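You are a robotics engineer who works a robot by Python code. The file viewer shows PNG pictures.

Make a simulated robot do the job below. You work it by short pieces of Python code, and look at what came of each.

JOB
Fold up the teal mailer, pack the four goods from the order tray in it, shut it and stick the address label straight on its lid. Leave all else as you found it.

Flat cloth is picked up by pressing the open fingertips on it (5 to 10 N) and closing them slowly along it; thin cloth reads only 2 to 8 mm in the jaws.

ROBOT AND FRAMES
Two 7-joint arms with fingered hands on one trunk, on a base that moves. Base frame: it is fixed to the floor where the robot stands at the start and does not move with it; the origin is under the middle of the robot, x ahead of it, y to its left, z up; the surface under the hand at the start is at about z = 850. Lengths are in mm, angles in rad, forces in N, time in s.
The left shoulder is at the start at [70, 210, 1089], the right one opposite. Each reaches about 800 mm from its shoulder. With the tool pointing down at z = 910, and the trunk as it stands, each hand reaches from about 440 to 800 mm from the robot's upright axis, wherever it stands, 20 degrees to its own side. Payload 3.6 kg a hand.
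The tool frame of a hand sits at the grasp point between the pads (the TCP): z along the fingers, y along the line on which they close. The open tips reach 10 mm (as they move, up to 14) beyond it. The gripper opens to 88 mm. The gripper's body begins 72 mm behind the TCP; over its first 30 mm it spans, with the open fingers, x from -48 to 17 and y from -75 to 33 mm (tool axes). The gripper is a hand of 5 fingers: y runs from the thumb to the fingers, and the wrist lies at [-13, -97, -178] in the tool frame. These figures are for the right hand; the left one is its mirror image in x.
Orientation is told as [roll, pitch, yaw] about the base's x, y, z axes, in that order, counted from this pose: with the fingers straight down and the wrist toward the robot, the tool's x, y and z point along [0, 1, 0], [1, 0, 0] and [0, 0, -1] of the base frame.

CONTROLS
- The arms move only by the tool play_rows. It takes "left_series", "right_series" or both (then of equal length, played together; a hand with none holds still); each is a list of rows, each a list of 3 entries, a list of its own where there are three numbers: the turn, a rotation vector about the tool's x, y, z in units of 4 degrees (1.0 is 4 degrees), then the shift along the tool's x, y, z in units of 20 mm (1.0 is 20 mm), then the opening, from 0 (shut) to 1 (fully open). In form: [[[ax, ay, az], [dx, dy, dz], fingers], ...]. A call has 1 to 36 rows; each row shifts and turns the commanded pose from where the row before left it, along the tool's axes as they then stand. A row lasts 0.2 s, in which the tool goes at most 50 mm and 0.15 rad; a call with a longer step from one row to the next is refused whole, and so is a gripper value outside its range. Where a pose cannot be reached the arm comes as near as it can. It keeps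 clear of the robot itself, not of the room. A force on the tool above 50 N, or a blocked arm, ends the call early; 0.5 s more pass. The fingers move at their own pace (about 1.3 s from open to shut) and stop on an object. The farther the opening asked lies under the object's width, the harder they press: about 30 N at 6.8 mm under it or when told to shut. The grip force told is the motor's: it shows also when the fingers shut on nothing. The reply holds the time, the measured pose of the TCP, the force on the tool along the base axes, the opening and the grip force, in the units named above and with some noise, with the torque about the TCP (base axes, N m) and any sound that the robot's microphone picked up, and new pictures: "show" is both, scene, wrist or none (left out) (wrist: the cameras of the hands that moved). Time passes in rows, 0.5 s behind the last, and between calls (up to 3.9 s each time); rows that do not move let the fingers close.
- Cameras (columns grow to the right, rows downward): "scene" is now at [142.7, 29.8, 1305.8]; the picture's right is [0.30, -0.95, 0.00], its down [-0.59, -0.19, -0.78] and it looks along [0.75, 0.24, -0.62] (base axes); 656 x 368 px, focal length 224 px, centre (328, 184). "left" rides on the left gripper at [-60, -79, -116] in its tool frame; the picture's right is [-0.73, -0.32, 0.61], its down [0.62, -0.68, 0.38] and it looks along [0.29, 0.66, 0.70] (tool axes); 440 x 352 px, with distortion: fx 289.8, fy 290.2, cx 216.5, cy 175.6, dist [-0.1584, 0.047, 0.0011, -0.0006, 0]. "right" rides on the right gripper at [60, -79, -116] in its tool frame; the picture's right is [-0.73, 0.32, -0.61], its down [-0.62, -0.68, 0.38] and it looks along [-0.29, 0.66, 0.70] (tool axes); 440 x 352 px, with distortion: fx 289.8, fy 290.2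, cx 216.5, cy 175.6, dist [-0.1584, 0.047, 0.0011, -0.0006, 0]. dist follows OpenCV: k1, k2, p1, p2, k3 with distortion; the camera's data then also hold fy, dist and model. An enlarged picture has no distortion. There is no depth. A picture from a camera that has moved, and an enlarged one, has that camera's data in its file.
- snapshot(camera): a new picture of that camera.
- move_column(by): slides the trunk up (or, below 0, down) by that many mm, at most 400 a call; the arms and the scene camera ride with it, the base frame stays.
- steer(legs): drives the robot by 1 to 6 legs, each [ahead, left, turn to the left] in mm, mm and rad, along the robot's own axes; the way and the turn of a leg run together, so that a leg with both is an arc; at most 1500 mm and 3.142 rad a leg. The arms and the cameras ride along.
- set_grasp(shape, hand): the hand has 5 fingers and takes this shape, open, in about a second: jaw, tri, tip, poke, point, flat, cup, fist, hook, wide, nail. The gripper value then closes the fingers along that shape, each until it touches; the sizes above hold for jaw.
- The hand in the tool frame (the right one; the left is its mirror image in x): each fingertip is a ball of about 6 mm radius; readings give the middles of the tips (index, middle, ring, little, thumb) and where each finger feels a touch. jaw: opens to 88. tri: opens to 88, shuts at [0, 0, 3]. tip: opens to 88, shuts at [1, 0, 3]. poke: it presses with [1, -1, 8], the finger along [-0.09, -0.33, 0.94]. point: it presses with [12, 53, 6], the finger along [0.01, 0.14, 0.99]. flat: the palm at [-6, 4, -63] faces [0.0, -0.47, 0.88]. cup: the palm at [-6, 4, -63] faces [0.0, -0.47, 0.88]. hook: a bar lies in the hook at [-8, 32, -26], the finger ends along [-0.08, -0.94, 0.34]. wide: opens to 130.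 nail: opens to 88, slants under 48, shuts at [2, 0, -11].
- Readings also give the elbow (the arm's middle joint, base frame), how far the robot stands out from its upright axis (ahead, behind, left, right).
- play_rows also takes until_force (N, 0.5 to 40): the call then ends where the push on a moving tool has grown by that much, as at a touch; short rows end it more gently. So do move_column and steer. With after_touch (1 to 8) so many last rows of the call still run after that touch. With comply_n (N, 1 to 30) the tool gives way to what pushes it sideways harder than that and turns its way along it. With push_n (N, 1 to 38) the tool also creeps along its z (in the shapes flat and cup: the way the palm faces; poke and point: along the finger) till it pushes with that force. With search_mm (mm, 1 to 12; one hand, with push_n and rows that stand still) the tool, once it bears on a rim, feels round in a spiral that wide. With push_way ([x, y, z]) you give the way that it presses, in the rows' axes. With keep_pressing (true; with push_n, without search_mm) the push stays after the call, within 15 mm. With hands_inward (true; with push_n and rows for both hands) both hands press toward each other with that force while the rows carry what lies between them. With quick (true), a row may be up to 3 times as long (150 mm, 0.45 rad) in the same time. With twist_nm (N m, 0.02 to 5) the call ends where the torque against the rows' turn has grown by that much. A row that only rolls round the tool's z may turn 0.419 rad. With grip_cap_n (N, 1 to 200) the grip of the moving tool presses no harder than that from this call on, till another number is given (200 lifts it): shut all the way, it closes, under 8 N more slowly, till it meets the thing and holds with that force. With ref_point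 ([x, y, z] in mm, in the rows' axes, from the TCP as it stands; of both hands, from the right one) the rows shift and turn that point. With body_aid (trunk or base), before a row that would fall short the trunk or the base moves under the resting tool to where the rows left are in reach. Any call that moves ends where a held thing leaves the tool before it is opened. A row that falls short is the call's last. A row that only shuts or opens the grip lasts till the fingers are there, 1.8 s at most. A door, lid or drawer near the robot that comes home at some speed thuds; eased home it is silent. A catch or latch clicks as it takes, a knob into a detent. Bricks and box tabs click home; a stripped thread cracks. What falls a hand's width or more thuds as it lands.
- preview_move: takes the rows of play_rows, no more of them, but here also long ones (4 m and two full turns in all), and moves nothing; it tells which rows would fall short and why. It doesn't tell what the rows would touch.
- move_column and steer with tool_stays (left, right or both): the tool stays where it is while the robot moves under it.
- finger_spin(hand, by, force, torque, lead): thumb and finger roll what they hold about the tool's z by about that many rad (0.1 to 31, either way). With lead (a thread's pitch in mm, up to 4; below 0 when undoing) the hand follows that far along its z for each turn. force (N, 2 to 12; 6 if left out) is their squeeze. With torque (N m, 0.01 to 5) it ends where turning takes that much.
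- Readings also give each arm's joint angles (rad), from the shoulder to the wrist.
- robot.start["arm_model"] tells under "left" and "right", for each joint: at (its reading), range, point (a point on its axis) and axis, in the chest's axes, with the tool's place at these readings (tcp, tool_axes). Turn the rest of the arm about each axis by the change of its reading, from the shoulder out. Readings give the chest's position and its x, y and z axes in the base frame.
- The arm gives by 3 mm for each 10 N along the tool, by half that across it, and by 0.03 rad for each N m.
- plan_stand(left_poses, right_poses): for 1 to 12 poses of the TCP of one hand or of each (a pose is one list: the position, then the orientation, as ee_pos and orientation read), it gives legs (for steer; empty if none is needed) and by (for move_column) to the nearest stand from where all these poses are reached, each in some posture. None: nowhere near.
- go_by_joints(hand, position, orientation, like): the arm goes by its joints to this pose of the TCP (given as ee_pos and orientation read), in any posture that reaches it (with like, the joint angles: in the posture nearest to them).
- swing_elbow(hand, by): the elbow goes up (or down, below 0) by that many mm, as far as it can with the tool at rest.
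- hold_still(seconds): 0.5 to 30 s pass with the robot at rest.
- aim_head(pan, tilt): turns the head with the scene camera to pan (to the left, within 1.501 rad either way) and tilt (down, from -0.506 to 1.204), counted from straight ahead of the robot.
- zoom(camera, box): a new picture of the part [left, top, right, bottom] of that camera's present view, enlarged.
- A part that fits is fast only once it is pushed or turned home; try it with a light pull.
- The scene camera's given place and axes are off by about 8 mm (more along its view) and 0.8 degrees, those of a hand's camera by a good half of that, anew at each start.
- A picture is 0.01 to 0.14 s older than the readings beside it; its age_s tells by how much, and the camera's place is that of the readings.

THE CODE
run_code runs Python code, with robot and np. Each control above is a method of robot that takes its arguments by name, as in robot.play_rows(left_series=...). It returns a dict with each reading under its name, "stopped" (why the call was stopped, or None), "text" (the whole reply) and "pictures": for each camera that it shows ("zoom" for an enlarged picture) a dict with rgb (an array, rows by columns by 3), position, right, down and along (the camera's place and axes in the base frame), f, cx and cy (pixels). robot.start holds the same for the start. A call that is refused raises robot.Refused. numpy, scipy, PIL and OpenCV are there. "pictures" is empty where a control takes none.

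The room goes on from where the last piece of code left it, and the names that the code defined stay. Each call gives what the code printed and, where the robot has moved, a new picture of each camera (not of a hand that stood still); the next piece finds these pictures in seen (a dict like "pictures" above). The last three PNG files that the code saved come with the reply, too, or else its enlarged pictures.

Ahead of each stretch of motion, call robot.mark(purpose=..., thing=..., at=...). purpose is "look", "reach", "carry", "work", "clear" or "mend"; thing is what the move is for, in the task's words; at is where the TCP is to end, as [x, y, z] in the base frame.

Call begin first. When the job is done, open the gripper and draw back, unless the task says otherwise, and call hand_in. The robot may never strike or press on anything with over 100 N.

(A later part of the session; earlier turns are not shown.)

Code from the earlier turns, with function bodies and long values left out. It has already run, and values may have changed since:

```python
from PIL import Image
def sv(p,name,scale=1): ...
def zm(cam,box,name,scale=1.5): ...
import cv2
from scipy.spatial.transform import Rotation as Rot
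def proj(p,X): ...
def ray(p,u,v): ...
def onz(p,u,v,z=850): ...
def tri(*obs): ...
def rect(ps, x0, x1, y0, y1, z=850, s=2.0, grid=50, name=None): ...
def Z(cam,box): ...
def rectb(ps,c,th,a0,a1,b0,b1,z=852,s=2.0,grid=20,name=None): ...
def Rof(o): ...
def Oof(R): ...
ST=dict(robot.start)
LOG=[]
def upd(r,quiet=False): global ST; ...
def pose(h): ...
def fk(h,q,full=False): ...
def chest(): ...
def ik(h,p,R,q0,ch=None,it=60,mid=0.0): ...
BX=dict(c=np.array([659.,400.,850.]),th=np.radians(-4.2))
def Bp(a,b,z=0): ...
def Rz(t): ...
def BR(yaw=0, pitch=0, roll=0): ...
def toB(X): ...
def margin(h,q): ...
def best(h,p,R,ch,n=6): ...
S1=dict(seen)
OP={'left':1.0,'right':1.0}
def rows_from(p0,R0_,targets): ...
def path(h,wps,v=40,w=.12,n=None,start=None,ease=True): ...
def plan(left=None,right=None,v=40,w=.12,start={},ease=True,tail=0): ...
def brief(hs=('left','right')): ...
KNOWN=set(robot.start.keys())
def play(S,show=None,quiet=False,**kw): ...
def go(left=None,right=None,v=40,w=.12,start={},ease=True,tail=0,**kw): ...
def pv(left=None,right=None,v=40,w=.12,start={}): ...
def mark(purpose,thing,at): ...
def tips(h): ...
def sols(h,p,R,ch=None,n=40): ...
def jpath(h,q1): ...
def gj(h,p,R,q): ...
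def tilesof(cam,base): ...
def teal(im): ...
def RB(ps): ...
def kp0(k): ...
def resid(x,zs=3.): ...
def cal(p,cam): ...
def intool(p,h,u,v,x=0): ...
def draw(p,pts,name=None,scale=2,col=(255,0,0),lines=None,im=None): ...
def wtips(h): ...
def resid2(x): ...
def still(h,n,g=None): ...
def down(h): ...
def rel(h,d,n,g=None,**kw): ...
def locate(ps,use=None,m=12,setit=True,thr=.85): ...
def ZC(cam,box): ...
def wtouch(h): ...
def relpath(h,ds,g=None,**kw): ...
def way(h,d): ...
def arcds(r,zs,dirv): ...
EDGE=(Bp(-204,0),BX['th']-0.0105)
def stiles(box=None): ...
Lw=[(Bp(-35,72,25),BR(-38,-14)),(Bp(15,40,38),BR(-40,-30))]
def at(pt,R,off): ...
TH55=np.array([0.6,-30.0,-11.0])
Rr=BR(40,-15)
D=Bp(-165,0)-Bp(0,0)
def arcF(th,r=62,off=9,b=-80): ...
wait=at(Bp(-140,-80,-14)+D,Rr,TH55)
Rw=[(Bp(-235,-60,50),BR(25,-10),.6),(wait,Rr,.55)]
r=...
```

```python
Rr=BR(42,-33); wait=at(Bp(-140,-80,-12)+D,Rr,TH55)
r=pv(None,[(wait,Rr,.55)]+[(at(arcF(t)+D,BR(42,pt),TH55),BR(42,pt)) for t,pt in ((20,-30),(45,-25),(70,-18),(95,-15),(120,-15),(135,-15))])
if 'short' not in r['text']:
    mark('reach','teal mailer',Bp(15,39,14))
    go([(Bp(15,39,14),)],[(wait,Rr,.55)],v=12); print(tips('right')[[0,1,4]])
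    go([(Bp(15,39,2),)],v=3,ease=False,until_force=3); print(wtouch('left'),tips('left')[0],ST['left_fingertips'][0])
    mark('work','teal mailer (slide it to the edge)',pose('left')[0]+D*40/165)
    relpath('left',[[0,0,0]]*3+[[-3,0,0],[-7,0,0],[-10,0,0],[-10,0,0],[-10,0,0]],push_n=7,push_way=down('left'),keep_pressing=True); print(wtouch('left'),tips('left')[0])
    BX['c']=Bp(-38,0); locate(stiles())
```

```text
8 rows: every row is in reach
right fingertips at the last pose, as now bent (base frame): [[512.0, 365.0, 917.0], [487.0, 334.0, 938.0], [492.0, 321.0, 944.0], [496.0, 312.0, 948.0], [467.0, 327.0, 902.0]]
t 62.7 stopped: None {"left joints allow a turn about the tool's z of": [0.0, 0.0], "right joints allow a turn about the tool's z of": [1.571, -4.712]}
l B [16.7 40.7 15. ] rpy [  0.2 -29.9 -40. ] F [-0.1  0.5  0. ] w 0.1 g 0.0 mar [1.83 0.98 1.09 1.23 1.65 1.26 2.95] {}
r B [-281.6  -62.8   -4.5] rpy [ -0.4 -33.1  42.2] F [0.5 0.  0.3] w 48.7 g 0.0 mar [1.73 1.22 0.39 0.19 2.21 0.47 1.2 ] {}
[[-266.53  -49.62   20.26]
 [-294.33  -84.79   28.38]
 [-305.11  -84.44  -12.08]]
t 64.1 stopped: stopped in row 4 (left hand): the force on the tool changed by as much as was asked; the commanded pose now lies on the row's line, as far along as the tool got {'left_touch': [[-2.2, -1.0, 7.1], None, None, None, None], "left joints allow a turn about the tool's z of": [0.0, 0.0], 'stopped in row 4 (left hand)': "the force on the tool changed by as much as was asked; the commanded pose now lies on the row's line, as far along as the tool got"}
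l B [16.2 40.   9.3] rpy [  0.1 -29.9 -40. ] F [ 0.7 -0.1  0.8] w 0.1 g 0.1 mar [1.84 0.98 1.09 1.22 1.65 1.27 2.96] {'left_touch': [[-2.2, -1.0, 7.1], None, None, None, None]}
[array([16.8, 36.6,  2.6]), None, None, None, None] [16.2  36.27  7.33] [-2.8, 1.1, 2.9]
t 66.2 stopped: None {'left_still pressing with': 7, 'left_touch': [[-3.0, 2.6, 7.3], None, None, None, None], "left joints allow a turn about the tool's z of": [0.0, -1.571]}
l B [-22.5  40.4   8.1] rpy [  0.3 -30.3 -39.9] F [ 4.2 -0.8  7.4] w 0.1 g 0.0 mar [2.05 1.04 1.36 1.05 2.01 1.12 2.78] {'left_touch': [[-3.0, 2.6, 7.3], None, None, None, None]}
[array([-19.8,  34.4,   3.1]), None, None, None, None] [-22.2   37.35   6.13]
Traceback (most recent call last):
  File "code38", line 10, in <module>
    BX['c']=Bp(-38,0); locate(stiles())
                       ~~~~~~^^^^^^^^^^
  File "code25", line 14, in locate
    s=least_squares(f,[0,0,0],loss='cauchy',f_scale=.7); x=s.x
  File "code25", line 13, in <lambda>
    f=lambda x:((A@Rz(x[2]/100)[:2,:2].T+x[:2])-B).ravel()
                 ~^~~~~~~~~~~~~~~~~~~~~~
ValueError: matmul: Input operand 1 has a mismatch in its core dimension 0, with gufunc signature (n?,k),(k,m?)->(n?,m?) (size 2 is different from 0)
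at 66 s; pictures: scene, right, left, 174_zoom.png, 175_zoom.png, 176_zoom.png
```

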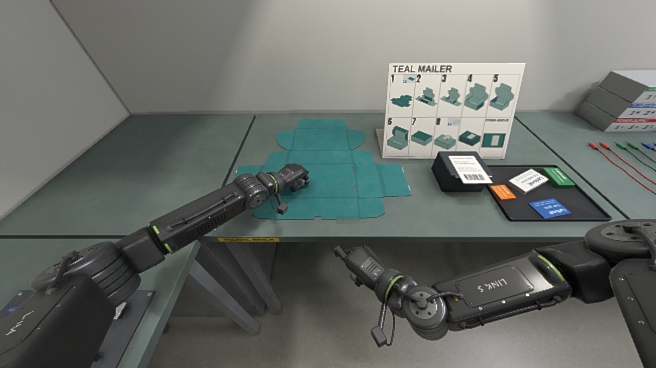

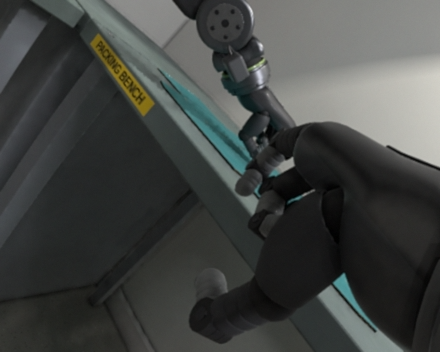

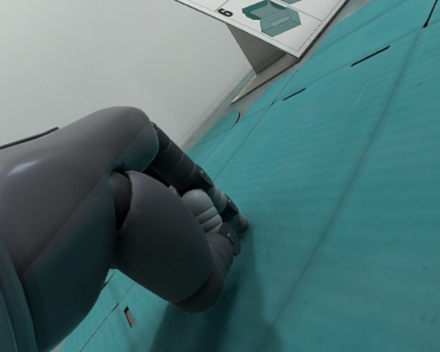

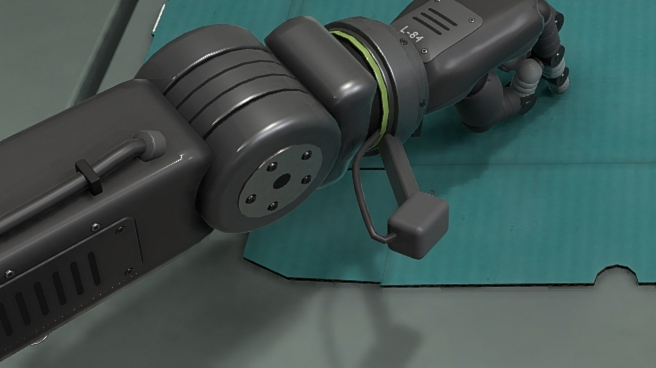

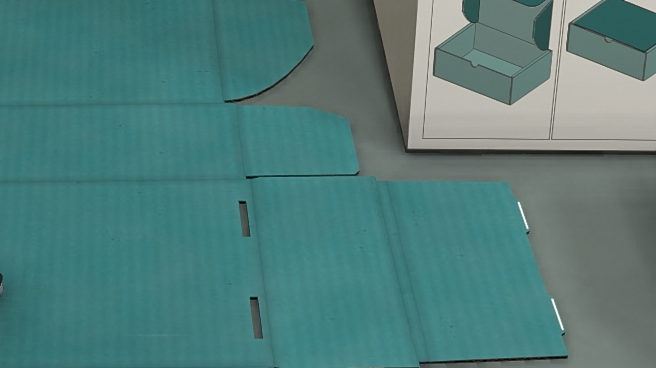

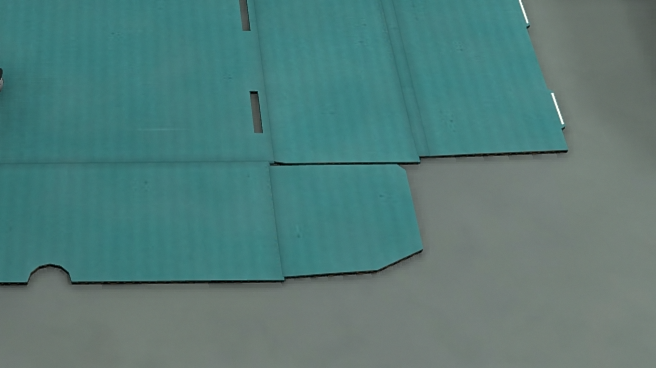

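```python
BX['c']=np.array([674.87,404.22,850.])
p,R=pose('left'); R2=BR(-40,-43); tipoff=np.array([-2,2,3.])
c0=p+R@tipoff
mark('mend','teal mailer (slide it to the edge)',p+[-25,1,0])
S=plan([(at(c0,R2,tipoff),R2)],w=.06,ease=False); dd=R2.T@Rz(BX['th'])@np.array([-1.,0,0])
S['left_series']+=[[[0,0,0],[float(x) for x in dd*k/20],1.0] for k in (2,5,6,6,6)]
play(S,push_n=5,push_way=way('left',[0,0,-1]),keep_pressing=True); print(wtouch('left'),tips('left')[0],ST['left_fingertips'][0])
BX['c']=Bp(-11,0); locate(stiles(),m=16); print(BX['c'],np.degrees(BX['th']))
```

```text
t 68.7 stopped: None {'left_still pressing with': 5, 'left_touch': [[-0.8, 0.1, 6.1], None, None, None, None], "left joints allow a turn about the tool's z of": [4.887, -0.873]}
l B [-50.3  41.3   7.8] rpy [ -0.2 -43.  -40. ] F [2.  1.5 6.3] w 0.1 g 0.2 mar [1.81 1.06 1.56 0.96 2.12 1.33 2.85] {'left_touch': [[-0.8, 0.1, 6.1], None, None, None, None]}
[array([-47.6,  37.9,   3.4]), None, None, None, None] [-48.14  38.26   7.75] [-0.9, 2.6, 2.5]
n 23 shift [10.82  0.04] turn deg -0.02 res 18.8 0.18
[674.69 404.27 850.  ] -1.982742869607328
at 69 s; pictures: scene, left, 181_zoom.png, 182_zoom.png, 183_zoom.png
```

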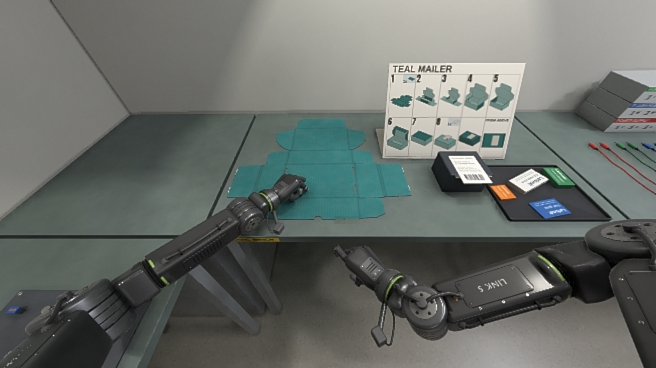

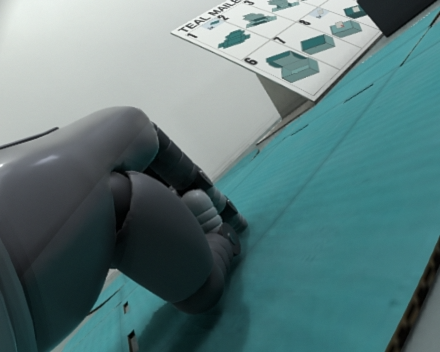

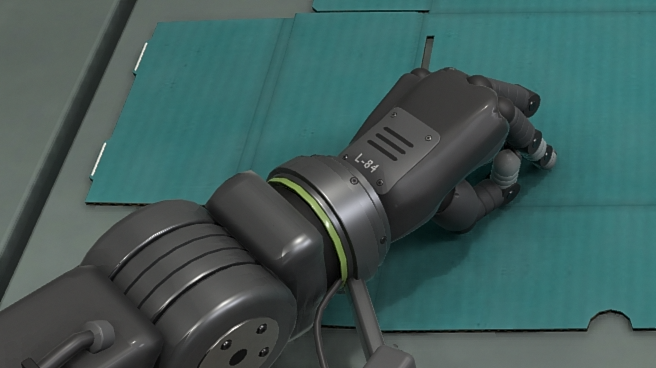

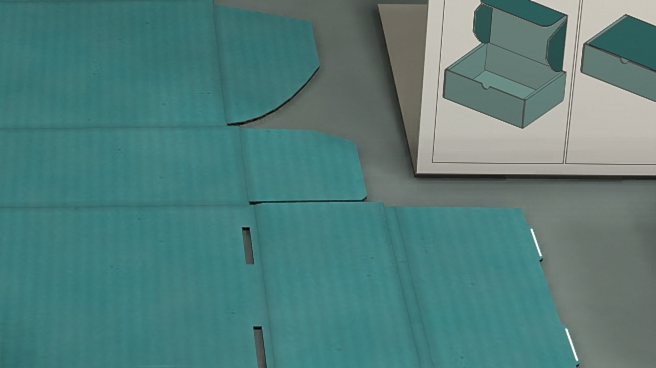

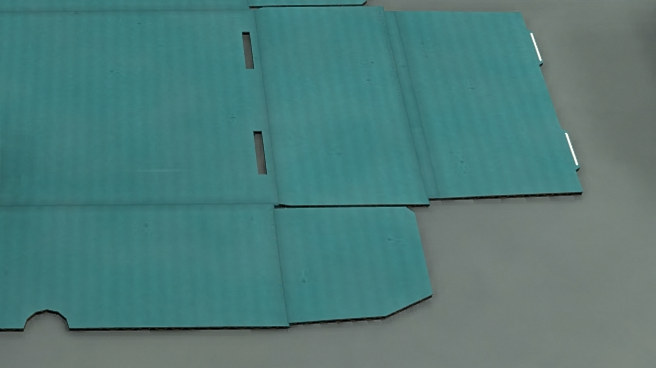

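```python
IX55=np.array([0.3,30.2,-10.0]); PK=np.array([-0.5,4,3.2])
RL=BR(-12,-20); RR=BR(12,2)
Lw=[(Bp(-40,55,35),BR(-38,-38)),(at(Bp(70,190,30),RL,PK),BR(-16,-22)),(at(Bp(86,208,12),RL,PK),RL)]
Rw=[(Bp(-270,-75,45),BR(38,-28)),(Bp(-120,-140,55),BR(22,-10)),(at(Bp(72,-200,32),RR,IX55),RR),(at(Bp(85,-206,13),RR,IX55),RR)]
print('card corner',toB(onz(cal(S1['scene'],'scene'),394,168,852)))
r=pv(Lw,Rw)
if 'short' not in r['text']:
    mark('reach','teal mailer (slide it to the edge)',Lw[-1][0])
    go(Lw,Rw,v=35); print(tips('left')[0],tips('right')[[0,4]])
    zm('scene',[215,135,425,230],'a.png',2)
```

```text
card corner [ 101.81 -219.92    2.  ]
12 rows: every row is in reach
left fingertips at the last pose, as now bent (base frame): [[767.0, 608.0, 858.0], [751.0, 621.0, 896.0], [749.0, 635.0, 902.0], [749.0, 646.0, 906.0], [750.0, 608.0, 892.0]]
right fingertips at the last pose, as now bent (base frame): [[753.0, 195.0, 863.0], [723.0, 182.0, 894.0], [722.0, 169.0, 901.0], [723.0, 159.0, 906.0], [693.0, 185.0, 866.0]]
t 72.6 stopped: None {"left joints allow a turn about the tool's z of": [0.0, -1.571], "right joints allow a turn about the tool's z of": [1.047, -0.349]}
l B [ 82.3 207.9   8.4] rpy [  0.  -19.5 -12.1] F [-0.5  0.4 -0.3] w 0.1 g 0.0 mar [1.97 0.94 1.62 0.94 2.   0.87 2.84] {}
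r B [  55.8 -213.2    4.2] rpy [-0.1  2.  11.8] F [-0.8  0.2  0.6] w 48.7 g 0.0 mar [1.44 0.78 0.55 0.8  1.22 0.8  2.65] {}
[ 81.36 205.44   6.46] [[  85.88 -207.29   12.93]
 [  26.03 -219.67   16.37]]
at 73 s; pictures: scene, right, left, a.png
```

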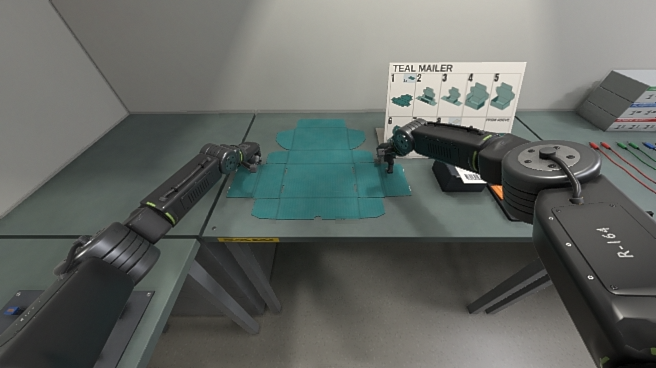

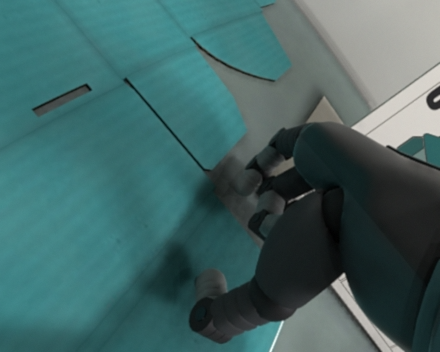

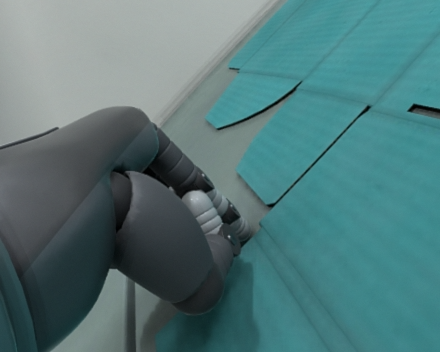

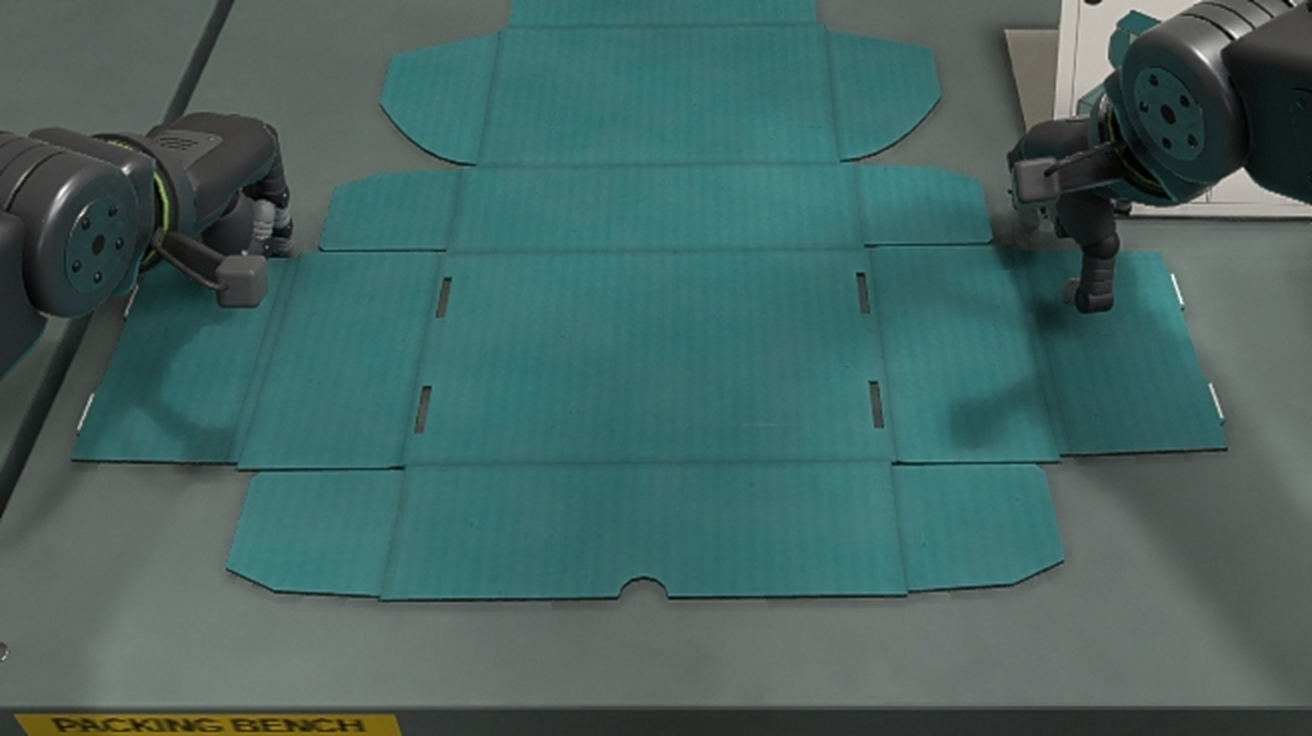

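```python
def rel2(dl,dr,**kw):
    S={}
    for h,ds in(('left',dl),('right',dr)):
        M=pose(h)[1].T@Rz(BX['th']); S[h+'_series']=[[[0,0,0],[float(x) for x in M@np.array(d,float)/20],OP[h]] for d in ds]
    return play(S,**kw)
prof=[2,4,7,10,12,14,14,14,14,14,14,14,12,10,7,4,1]; print(sum(prof))
dl=[[0,0,0],[0,0,0],[-1,0,0]]+[[-k,0,0] for k in prof]
dr=[[-1,0,-2],[-3,0,-1],[-3,0,0]]+[[-k,0,0] for k in prof]
mark('work','teal mailer (slide it to the edge)',pose('left')[0]+D)
rel2(dl,dr,push_n=2); print(tips('left')[0],tips('right')[[0,4]])
BX['c']=Bp(-163,0); locate(stiles(),m=14); print(BX['c'],np.degrees(BX['th']),toB(EDGE[0]))
zm('scene',[195,160,445,280],'a.png',2)
```

```text
167
t 77.2 stopped: None {'left_touch': [[-4.2, 1.2, 8.6], None, None, None, None], 'right_touch': [[1.4, 27.8, -5.0], None, None, None, [-3.3, -28.3, -3.8]], "left joints allow a turn about the tool's z of": [0.524, -0.873], "right joints allow a turn about the tool's z of": [1.92, -0.349]}
l B [-87.6 208.8   7.3] rpy [  0.1 -19.8 -12.1] F [-0.2  0.7  3.2] w 0.1 g 0.1 mar [1.65 1.34 1.83 0.64 2.43 0.66 2.3 ] {'left_touch': [[-4.2, 1.2, 8.6], None, None, None, None]}
r B [-120.6 -213.1   -1.3] rpy [-0.1  2.  11.8] F [-0.1  0.4  0.3] w 48.5 g 0.1 mar [1.3  1.22 0.44 0.65 2.03 0.65 1.76] {'right_touch': [[1.4, 27.8, -5.0], None, None, None, [-3.3, -28.3, -3.8]]}
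[-88.47 206.37   5.36] [[ -90.53 -207.2     7.43]
 [-150.38 -219.57   10.87]]
n 26 shift [-2.95  0.12] turn deg -0.03 res 14.1 0.17
[508.84 410.13 850.  ] -2.0152400610530283 [-37.87  -0.24   0.  ]
at 77 s; pictures: scene, right, left, a.png
```

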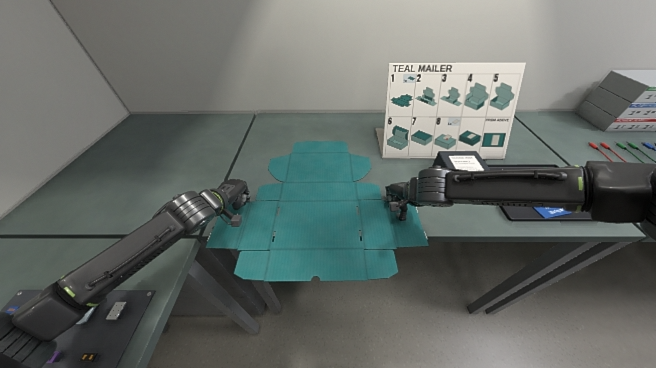

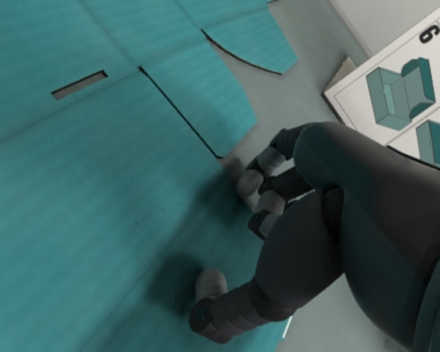

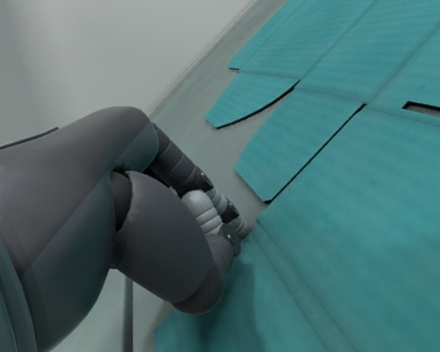

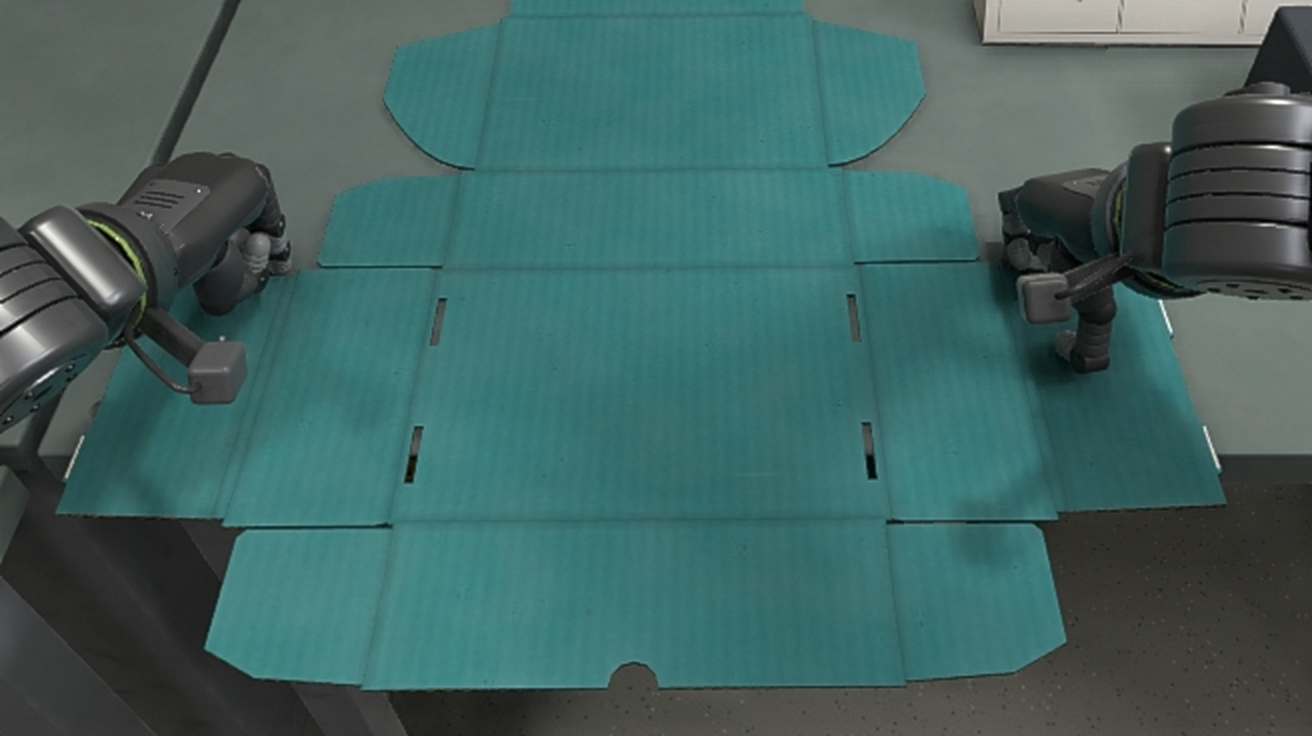

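```python
ANG=dict(f=0,k=0,lid=0,tuck=0,dL=0,dR=0,efL=0,efR=0,ekL=0,ekR=0,sL=0,sR=0,pL=0,pR=0,iL=0,iR=0)
def child(fr,o2,d2,ang):
    # fr=(origin,e1,e2,n); hinge point o2 and outward direction d2 in the parent's 2d axes; child's e1 outward, e2 along hinge
    O,e1,e2,n=fr; o=O+o2[0]*e1+o2[1]*e2; d=d2[0]*e1+d2[1]*e2; hx=np.cross(n,d); t=np.radians(ang)
    return (o,d*np.cos(t)+n*np.sin(t),hx,n*np.cos(t)-d*np.sin(t))
def panels(A=None,**kw):
    A=dict(A or ANG); A.update(kw); P={}
    rc=lambda L,w,w2=None:[(0,-w),(L,-(w2 or w)),(L,w2 or w),(0,w)]
    base=(np.array([0,0,1.2]),np.array([1.,0,0]),np.array([0,1.,0]),np.array([0,0,1.]))
    if A.get('tilt'):
        Rt=Rot.from_euler('y',-np.radians(A['tilt'])).as_matrix(); pv_=np.array([A.get('edge',-38),0,0.]); base=(pv_+Rt@(base[0]-pv_),Rt@base[1],Rt@base[2],Rt@base[3])
    P['base']=(base,[(-76.3,-117.8),(76.3,-117.8),(76.3,117.8),(-76.3,117.8)])
    ear=[(0,2.7),(68,2.7),(71.8,6),(71.8,59),(46,71.5),(0,75)]
    dust=[(0,2.5),(12,5),(32,18),(52,42),(67.5,66),(67.5,119.5),(0,142.5)]
    def sidepoly(fr,ch,poly): s=np.sign(ch[2]@fr[1]); return [(x,s*y) for x,y in poly]
    for nm,sg,L in(('f',-1,76.7),('k',1,77.2)):
        fr=child(base,(76.3*sg,0),(sg,0),A[nm]); P[nm]=(fr,rc(L,114.8))
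        for S_,s2 in(('L',1),('R',-1)):
            ch=child(fr,(0,114.8*s2*sg),(0,s2*sg),A['e'+nm+S_]); P['e'+nm+S_]=(ch,sidepoly(fr,ch,ear))
    lid=child(P['k'][0],(77.2,0),(1,0),A['lid']); P['lid']=(lid,rc(149.5,107))
    P['tuck']=(child(lid,(149.5,0),(1,0),A['tuck']),[(0,-102.5),(52,-102.5),(66,-96),(71.5,-81),(71.5,81),(66,96),(52,102.5),(0,102.5)])
    for S_,s2 in(('L',1),('R',-1)):
        ch=child(lid,(0,107*s2),(0,s2),A['d'+S_]); P['d'+S_]=(ch,sidepoly(lid,ch,dust))
        s=child(base,(0,117.8*s2),(0,s2),A['s'+S_]); P['s'+S_]=(s,rc(77.2,78))
        sp=child(s,(77.2,0),(1,0),A['p'+S_]); P['p'+S_]=(sp,rc(6.5,74))
        P['i'+S_]=(child(sp,(6.5,0),(1,0),A['i'+S_]),[(0,-74),(75,-71.3),(75,-55),(78,-54),(78,-27),(75,-26),(75,26),(78,27),(78,54),(75,55),(75,71.3),(0,74)])
    return P
def ppt(P,name,x,y,n=0):
    O,e1,e2,nn=P[name][0]; return O+x*e1+y*e2+n*nn
def W(v): return Bp(*v)
def outlines(P,names=None): return [[W(ppt(P,k,x,y)) for x,y in P[k][1]+P[k][1][:1]] for k in (names or P)]
def overlay(p,name,scale=2,names=None,A=None,pts=[],**kw): return draw(p,pts,name,scale,col=(255,60,60),lines=outlines(panels(A,**kw),names))
def seg(a,b,r1,r2,n=4): return [(np.array(a)+(np.array(b)-np.array(a))*t,r1+(r2-r1)*t) for t in np.linspace(0,1,n)]
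def handmodel(shape,g):
    M={}
    M['cam']=[(np.array([64,-88,-126.]),20)]+seg([55,-85,-135],[15,-70,-140],10,12,3)
    M['wrist']=[(np.array([-13,-97,-178.]),47),(np.array([-13,-64,-134.]),38)]
    M['palm']=sum([seg([x,-45,-115],[x,18,-82],17,14,5) for x in(4,-13,-32)],[])
    w=g*88
    if shape in('nail','tip'):
        sl=np.clip((88-w)/40,0,1) if shape=='nail' else 0
        tt=np.array([0,-(w/2+6.3),1.5-12.8*sl]); it=np.array([0,w/2+6,2.5-13*sl]); pt=np.radians(-8+70*sl if w>50 else 62); pi_=np.radians(-5+58*sl)
    elif shape in('jaw','tri','wide'):
        if shape=='wide': w=g*130
        tt=np.array([0,-(w/2+6.5),2]); it=np.array([5,w/2+5.5,2.5]); pt=np.radians(10-18*g); pi_=np.radians(15-20*g)
    elif shape=='poke':
        tt=np.array([10,2,-31.]); it=np.array([1,3,3.]); pt=np.radians(100); pi_=np.radians(19)
    elif shape=='point':
        tt=np.array([10,2,-31.]); it=np.array([12,52,0.]); pt=np.radians(100); pi_=np.radians(-8)
    ip=tt-26.5*np.array([0,np.sin(pt),np.cos(pt)]); mcp=np.array([3,min(-36,ip[1]*.55-24),-55.])
    M['thumb']=seg(tt,ip,7,8.5,4); M['thumb2']=seg(ip,mcp,8.5,12,4)+seg(mcp,[5,-38,-88],13,15,3)
    dip=it-17*np.array([0,-np.sin(pi_),np.cos(pi_)]); mc=np.array([8,27,-74.]); m=(dip+mc)/2; d=dip-mc; L=np.linalg.norm(d)
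    pip=m+d*.15+np.array([0,d[2],-d[1]])/L*np.sqrt(max(0,33**2-(L/2)**2))*.95
    fing=seg(it,dip,6,6.5,3)+seg(dip,pip,6.5,7.5,4)+seg(pip,mc,7.5,8,5)
    M['index']=fing[:3]; M['index2']=fing[3:]
    cur=lambda x,dz: seg([x,27,-74+dz],[x,31,-35+dz],8,7.5,4)+seg([x,31,-35+dz],[x,8,-25+dz],7.5,7,3)+[(np.array([x,-3,-39.+dz]),6)]
    if shape in('jaw','wide'): M['others']=[(c+[dx,0,dz],r) for dx,dz in((-14,0),(-28,-2),(-41,-15)) for c,r in fing]
    elif shape=='tri': M['others']=[(c+[-14,0,0],r) for c,r in fing]+cur(-22,-5)+cur(-35,-10)
    else: M['others']=cur(-8,0)+cur(-22,-5)+cur(-35,-10)
    return M
def spheres(h,p,R,shape,g):
    M=handmodel(shape,g); s=np.array([1 if h=='right' else -1,1,1]); Rb=Rz(-BX['th'])@R; pb=toB(p)
    return {k:(np.array([pb+Rb@(c*s) for c,r in v]),np.array([r for c,r in v])) for k,v in M.items()}
def pdist(C,fr,poly):
    O,e1,e2,n=fr; Q=np.stack([(C-O)@e1,(C-O)@e2],1); dn=(C-O)@n; pl=np.array(poly,np.float32)
    d2=np.array([max(0,-cv2.pointPolygonTest(pl,(float(q[0]),float(q[1])),True)) for q in Q])
    return np.sqrt(d2**2+dn**2)-1
def clear(h,p,R,shape,g,P,lim=8,table=True):
    out=[]; eP=toB(EDGE[0])
    for k,(C,r) in spheres(h,p,R,shape,g).items():
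        for nm,(fr,poly) in P.items():
            d=(pdist(C,fr,poly)-r).min()
            if d<lim: out.append((k,nm,round(float(d))))
        if table:
            Cw=np.array([Bp(*c) for c in C]); ae=(Cw-EDGE[0])@np.array([np.cos(EDGE[1]),np.sin(EDGE[1]),0])
            d=(np.where(ae>0,C[:,2],np.sqrt(ae**2+np.maximum(C[:,2],0)**2))-r).min()
            if d<lim: out.append((k,'table',round(float(d))))
    return out
def hh(L,Rr):
    a=spheres('left',*L); b=spheres('right',*Rr); best=(1e9,)
    for k,(C,r) in a.items():
        for k2,(C2,r2) in b.items():
            d=(np.linalg.norm(C[:,None]-C2[None],axis=2)-r[:,None]-r2[None]).min()
            if d<best[0]: best=(round(float(d)),k,k2)
    return best
SH={'left':'poke','right':'nail'}
def drawhand(p,h,im,scale):
    for k,(C,r) in spheres(h,*pose(h),SH[h],OP[h]).items():
        for c,rr in zip(C,r):
            X=Bp(*c); u,v=proj(p,X)*scale; dist=(X-p['position'])@p['along']
            if dist>30 and abs(u)<5e3 and abs(v)<5e3: cv2.circle(im,(int(u),int(v)),int(rr/dist*p['f']*scale),(255,255,0),1,cv2.LINE_AA)
    return im
for bx,nm,h in(([185,165,295,245],'a.png','left'),([370,160,480,240],'b.png','right')):
    p=ZC('scene',bx); im=overlay(p,None); Image.fromarray(drawhand(p,h,im,2)).save(nm)
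```

```text
at 77 s; pictures: a.png, b.png
```

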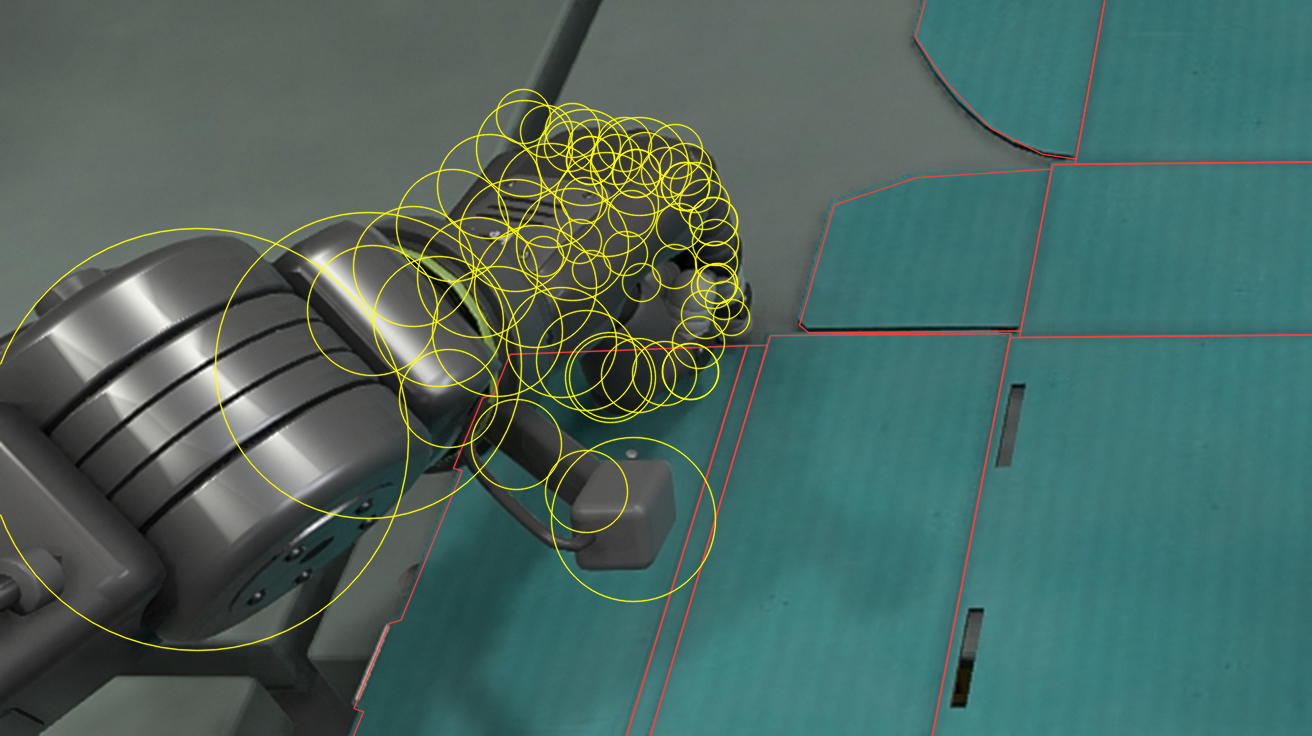

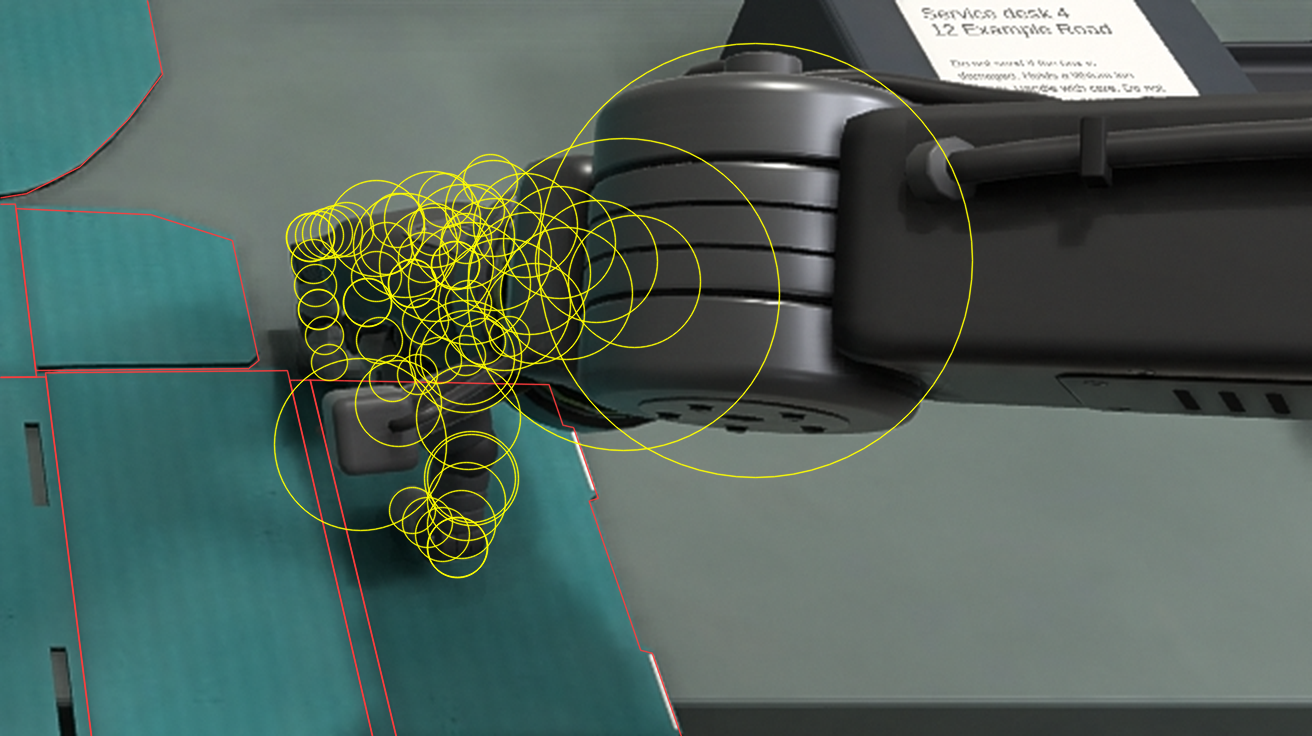

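```python
_hm=handmodel
def handmodel(shape,g):
    M=_hm(shape,g); M['cam'][0]=(np.array([62,-85,-123.]),16); M['wrist']=[(np.array([-13,-97,-178.]),46),(np.array([-13,-64,-134.]),34)]; return M
TH55=np.array([0.3,-30.6,-11.2])
RH=BR(-55,-8); HOLD=at(Bp(5,48,8.2),RH,PK)
def fpose(t):
    pt=np.interp(t,[0,45,90],[-30,-24,-15]); r=np.interp(t,[0,45,90],[67,64,60]); R=BR(40,pt)
    return at(arcF(t,r,8,-80),R,TH55),R
for t in (0,15,30,45,60,75,90,105,120,135,150):
    P=panels(f=t); p,R=fpose(t)
    print(t,clear('right',p,R,'nail',.55,P,6),'|',clear('left',HOLD,RH,'poke',1,P,10),hh((HOLD,RH,'poke',1),(p,R,'nail',.55)))
R1=BR(40,-30)
Lw=[(Bp(76,200,30),),(Bp(25,90,40),BR(-42,-12)),(HOLD+[0,0,8],RH)]
Rw=[(Bp(45,-212,25),),(Bp(-90,-130,50),BR(34,-20)),(at(Bp(-172,-92,22),R1,TH55),R1),(at(Bp(-168,-90,-12),R1,TH55),R1),(at(Bp(-143,-80,-12),R1,TH55),R1)]
r=pv(Lw,Rw+[fpose(t) for t in (0,30,60,90,120,140)])
T=path('right',Rw,v=25); print([clear('right',p,R,'nail',.55,panels(),3) for p,R,g in T])
```

```text
0 [('thumb', 'f', 0), ('thumb2', 'f', 4)] | [('index', 'base', 0), ('index', 'table', 2)] (114, 'thumb', 'index')
15 [('thumb', 'f', 0), ('thumb2', 'f', 6)] | [('index', 'base', 0), ('index', 'table', 2)] (112, 'palm', 'index2')
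30 [('thumb', 'f', 0)] | [('index', 'base', 0), ('index', 'table', 2)] (105, 'palm', 'index2')
45 [('thumb', 'f', 0)] | [('index', 'base', 0), ('index', 'table', 2)] (96, 'palm', 'index2')
60 [('thumb', 'f', 0)] | [('index', 'base', 0), ('index', 'table', 2)] (85, 'palm', 'index2')
75 [('thumb', 'f', 0)] | [('index', 'base', 0), ('index', 'table', 2)] (74, 'index2', 'index2')
90 [('thumb', 'f', 0)] | [('index', 'base', 0), ('index', 'table', 2)] (63, 'index2', 'index2')
105 [('thumb', 'f', 0)] | [('index', 'base', 0), ('index', 'table', 2)] (57, 'index2', 'index2')
120 [('thumb', 'f', 0)] | [('thumb2', 'f', -1), ('index', 'base', 0), ('index', 'table', 2)] (53, 'index2', 'index2')
135 [('thumb', 'f', 0)] | [('thumb', 'f', 7), ('thumb2', 'f', -10), ('index', 'base', 0), ('index', 'table', 2)] (52, 'index2', 'index2')
150 [('thumb', 'f', 0)] | [('thumb', 'f', -9), ('thumb2', 'f', -9), ('index', 'base', 0), ('index', 'table', 2)] (53, 'index2', 'index2')
14 rows: right hand would fall short: row 7 (row 7: joint 4 at its end (1 is at the shoulder); short by 20.0 mm and 0.035 rad; another posture of the arm reaches the last pose; with body_aid the robot looks for a place from which the rows are in reach)
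left fingertips at the last pose, as now bent (base frame): [[512.0, 461.0, 865.0], [516.0, 473.0, 906.0], [525.0, 484.0, 912.0], [533.0, 491.0, 917.0], [506.0, 466.0, 901.0]]
right fingertips at the last pose, as now bent (base frame): [[518.0, 366.0, 910.0], [492.0, 335.0, 930.0], [496.0, 322.0, 936.0], [501.0, 313.0, 941.0], [472.0, 330.0, 895.0]]
[[], [], [], [], [], [], [], [], [], [], [], [], [], [], []]
at 77 s; pictures: scene
```

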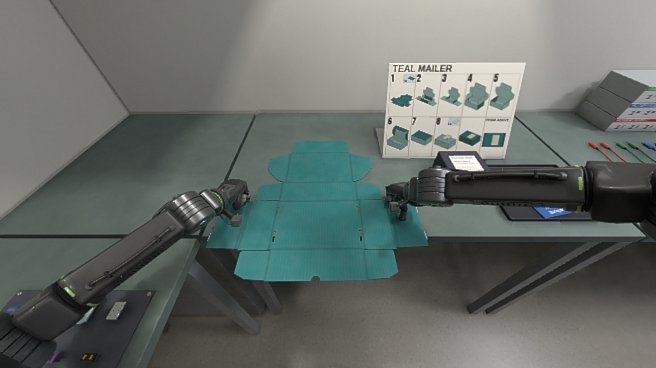

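```python
RH=BR(-68,-8); HOLD=at(Bp(18,50,8.2),RH,PK)
def fpose(t):
    pt=np.interp(t,[0,45,90],[-28,-22,-15]); r=np.interp(t,[0,45,90],[67,64,60]); R=BR(np.interp(t,[0,60],[48,40]),pt)
    return at(arcF(t,r,8,-70),R,TH55),R
for t in (0,20,120,135,150):
    P=panels(f=t); p,R=fpose(t)
    print(t,clear('right',p,R,'nail',.55,P,6),'|',clear('left',HOLD,RH,'poke',1,P,10),hh((HOLD,RH,'poke',1),(p,R,'nail',.55)))
R1=BR(50,-28)
Lw=[(Bp(76,200,30),),(Bp(30,90,40),BR(-52,-12)),(HOLD+[0,0,7],RH)]
Rw=[(Bp(45,-212,25),),(Bp(-90,-110,45),BR(40,-20)),(at(Bp(-166,-76,16),R1,TH55),R1),(at(Bp(-165,-75,-12),R1,TH55),R1),(at(Bp(-143,-70,-11),BR(48,-28),TH55),BR(48,-28))]
T=path('right',Rw,v=25); print([clear('right',p,R,'nail',.55,panels(),3) for p,R,g in T])
r=pv(Lw,Rw+[fpose(t) for t in (0,30,60,90,120,140)],v=25)
if 'short' not in r['text']:
    mark('reach','teal mailer front wall',Rw[-1][0])
    go(Lw,Rw,v=25); print(tips('left')[0],tips('right')[[0,4]])
```

```text
0 [('thumb', 'f', -1), ('thumb2', 'f', 1)] | [('index', 'base', 0), ('index', 'table', 2)] (120, 'thumb', 'index')
20 [('thumb', 'f', 0), ('thumb2', 'f', 4)] | [('index', 'base', 0), ('index', 'table', 2)] (114, 'palm', 'index2')
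120 [('thumb', 'f', 0)] | [('index', 'base', 0), ('index', 'table', 2)] (47, 'index2', 'index2')
135 [('thumb', 'f', 0)] | [('thumb2', 'f', 6), ('index', 'base', 0), ('index', 'table', 2)] (44, 'index2', 'index2')
150 [('thumb', 'f', 0)] | [('thumb', 'f', 0), ('thumb2', 'f', -3), ('index', 'base', 0), ('index', 'table', 2)] (43, 'index2', 'index2')
[[], [], [], [], [], [], [], [], [], [], [], [], [], [], [('thumb2', 'f', 1)]]
21 rows: every row is in reach
left fingertips at the last pose, as now bent (base frame): [[526.0, 464.0, 864.0], [533.0, 475.0, 905.0], [544.0, 483.0, 911.0], [554.0, 488.0, 916.0], [521.0, 470.0, 900.0]]
right fingertips at the last pose, as now bent (base frame): [[518.0, 377.0, 910.0], [492.0, 346.0, 930.0], [497.0, 333.0, 936.0], [501.0, 323.0, 941.0], [472.0, 340.0, 895.0]]
t 81.5 stopped: None {'right_touch': [None, None, None, None, [-7.8, -38.2, -28.3]], "left joints allow a turn about the tool's z of": [1.745, -1.222], "right joints allow a turn about the tool's z of": [0.698, -3.84]}
l B [17.6 52.1 16.1] rpy [  0.   -8.2 -68.2] F [ 0.2 -1.2 -0.6] w 0.1 g 0.2 mar [2.03 1.16 1.5  0.77 1.45 0.5  2.55] {}
r B [-121.6  -50.    -6.5] rpy [  0.  -28.   48.5] F [-1.1 -0.6  0.1] w 48.4 g 0.1 mar [1.83 1.26 0.59 0.2  2.45 0.66 1.47] {'right_touch': [None, None, None, None, [-7.8, -38.2, -28.3]]}
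[15.88 50.59 12.88] [[-107.17  -34.09   17.24]
 [-142.87  -74.57  -11.18]]
at 81 s; pictures: scene, right, left
```

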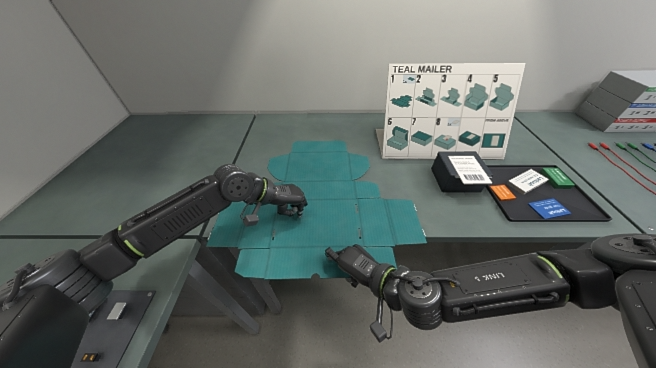

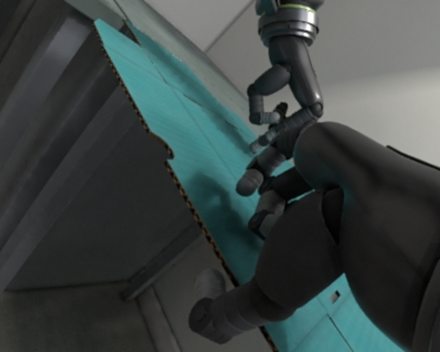

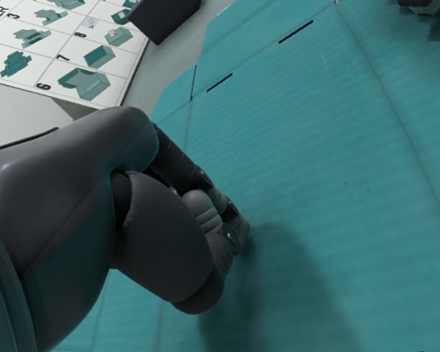

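```python
def hold(h,n=15,z=None):
    p,R=pose(h)
    r=go(**{h:[(p+[0,0,-16],)]},v=4,ease=False,until_force=3,quiet=True)
    r=play(still(h,4),push_n=n,push_way=down(h),keep_pressing=True); print('touch',wtouch(h)); return r
mark('work','teal mailer (hold its base)',HOLD)
hold('left',15)
locate(stiles(),use=[0,1,2,3,4,5,6,7,13,14,15,16,17,18,19,20,21,22,25,26]); print(toB(EDGE[0]))
Rw=[fpose(t) for t in range(5,101,5)]
mark('work','teal mailer front wall',Rw[-1][0])
go(right=Rw,v=9,tail=3); brief(['left']); print(wtouch('right'),tips('right')[4])
p=ZC('scene',[215,180,425,298]); overlay(p,'a.png',f=100)
```

```text
t 83.7 stopped: None {'left_mean force': [2.26, 0.45, 12.81], 'left_still pressing with': 15, 'left_touch': [[-4.1, 2.0, 8.0], None, None, None, None], 'right_mean force': [-0.08, 0.2, -0.01], "left joints allow a turn about the tool's z of": [1.745, -1.222]}
l B [18.5 52.1 10.9] rpy [  0.2  -8.4 -68.1] F [ 2.9 -0.1 16.7] w 0.1 g 0.0 mar [2.02 1.16 1.51 0.78 1.45 0.51 2.54] {'left_touch': [[-4.1, 2.0, 8.0], None, None, None, None]}
touch [array([15.9, 47.6,  3.3]), None, None, None, None]
n 15 shift [7.38 1.79] turn deg 0.48 res 1.3 0.19
[-45.26  -1.64   0.  ]
t 87.2 stopped: None {'left_mean force': [2.51, 1.1, 14.48], 'left_still pressing with': 15, 'left_touch': [[-4.4, 3.7, 8.9], None, None, None, None], 'right_mean force': [-3.8, -0.08, 1.11], 'right_touch': [None, None, None, None, [-2.1, -28.1, -3.6]], "right joints allow a turn about the tool's z of": [1.745, -4.014]}
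r B [-47.9 -48.1  59.3] rpy [  0.1 -14.9  39.7] F [-3.9 -1.   0.9] w 48.1 g 0.1 mar [1.4  1.1  0.62 0.3  2.46 0.59 1.65] {'right_touch': [None, None, None, None, [-2.1, -28.1, -3.6]]}
l B [ 9.9 51.7 11.7] rpy [  0.2  -8.4 -68.5] F [ 2.1  1.7 13.6] w 0.1 g 0.1 mar [2.03 1.16 1.51 0.78 1.45 0.51 2.54] {'left_touch': [[-4.4, 3.7, 8.9], None, None, None, None]}
[None, None, None, None, array([-68.1, -67.6,  55.6])] [-72.85 -69.23  62.08]
at 87 s; pictures: scene, right, left, a.png
```

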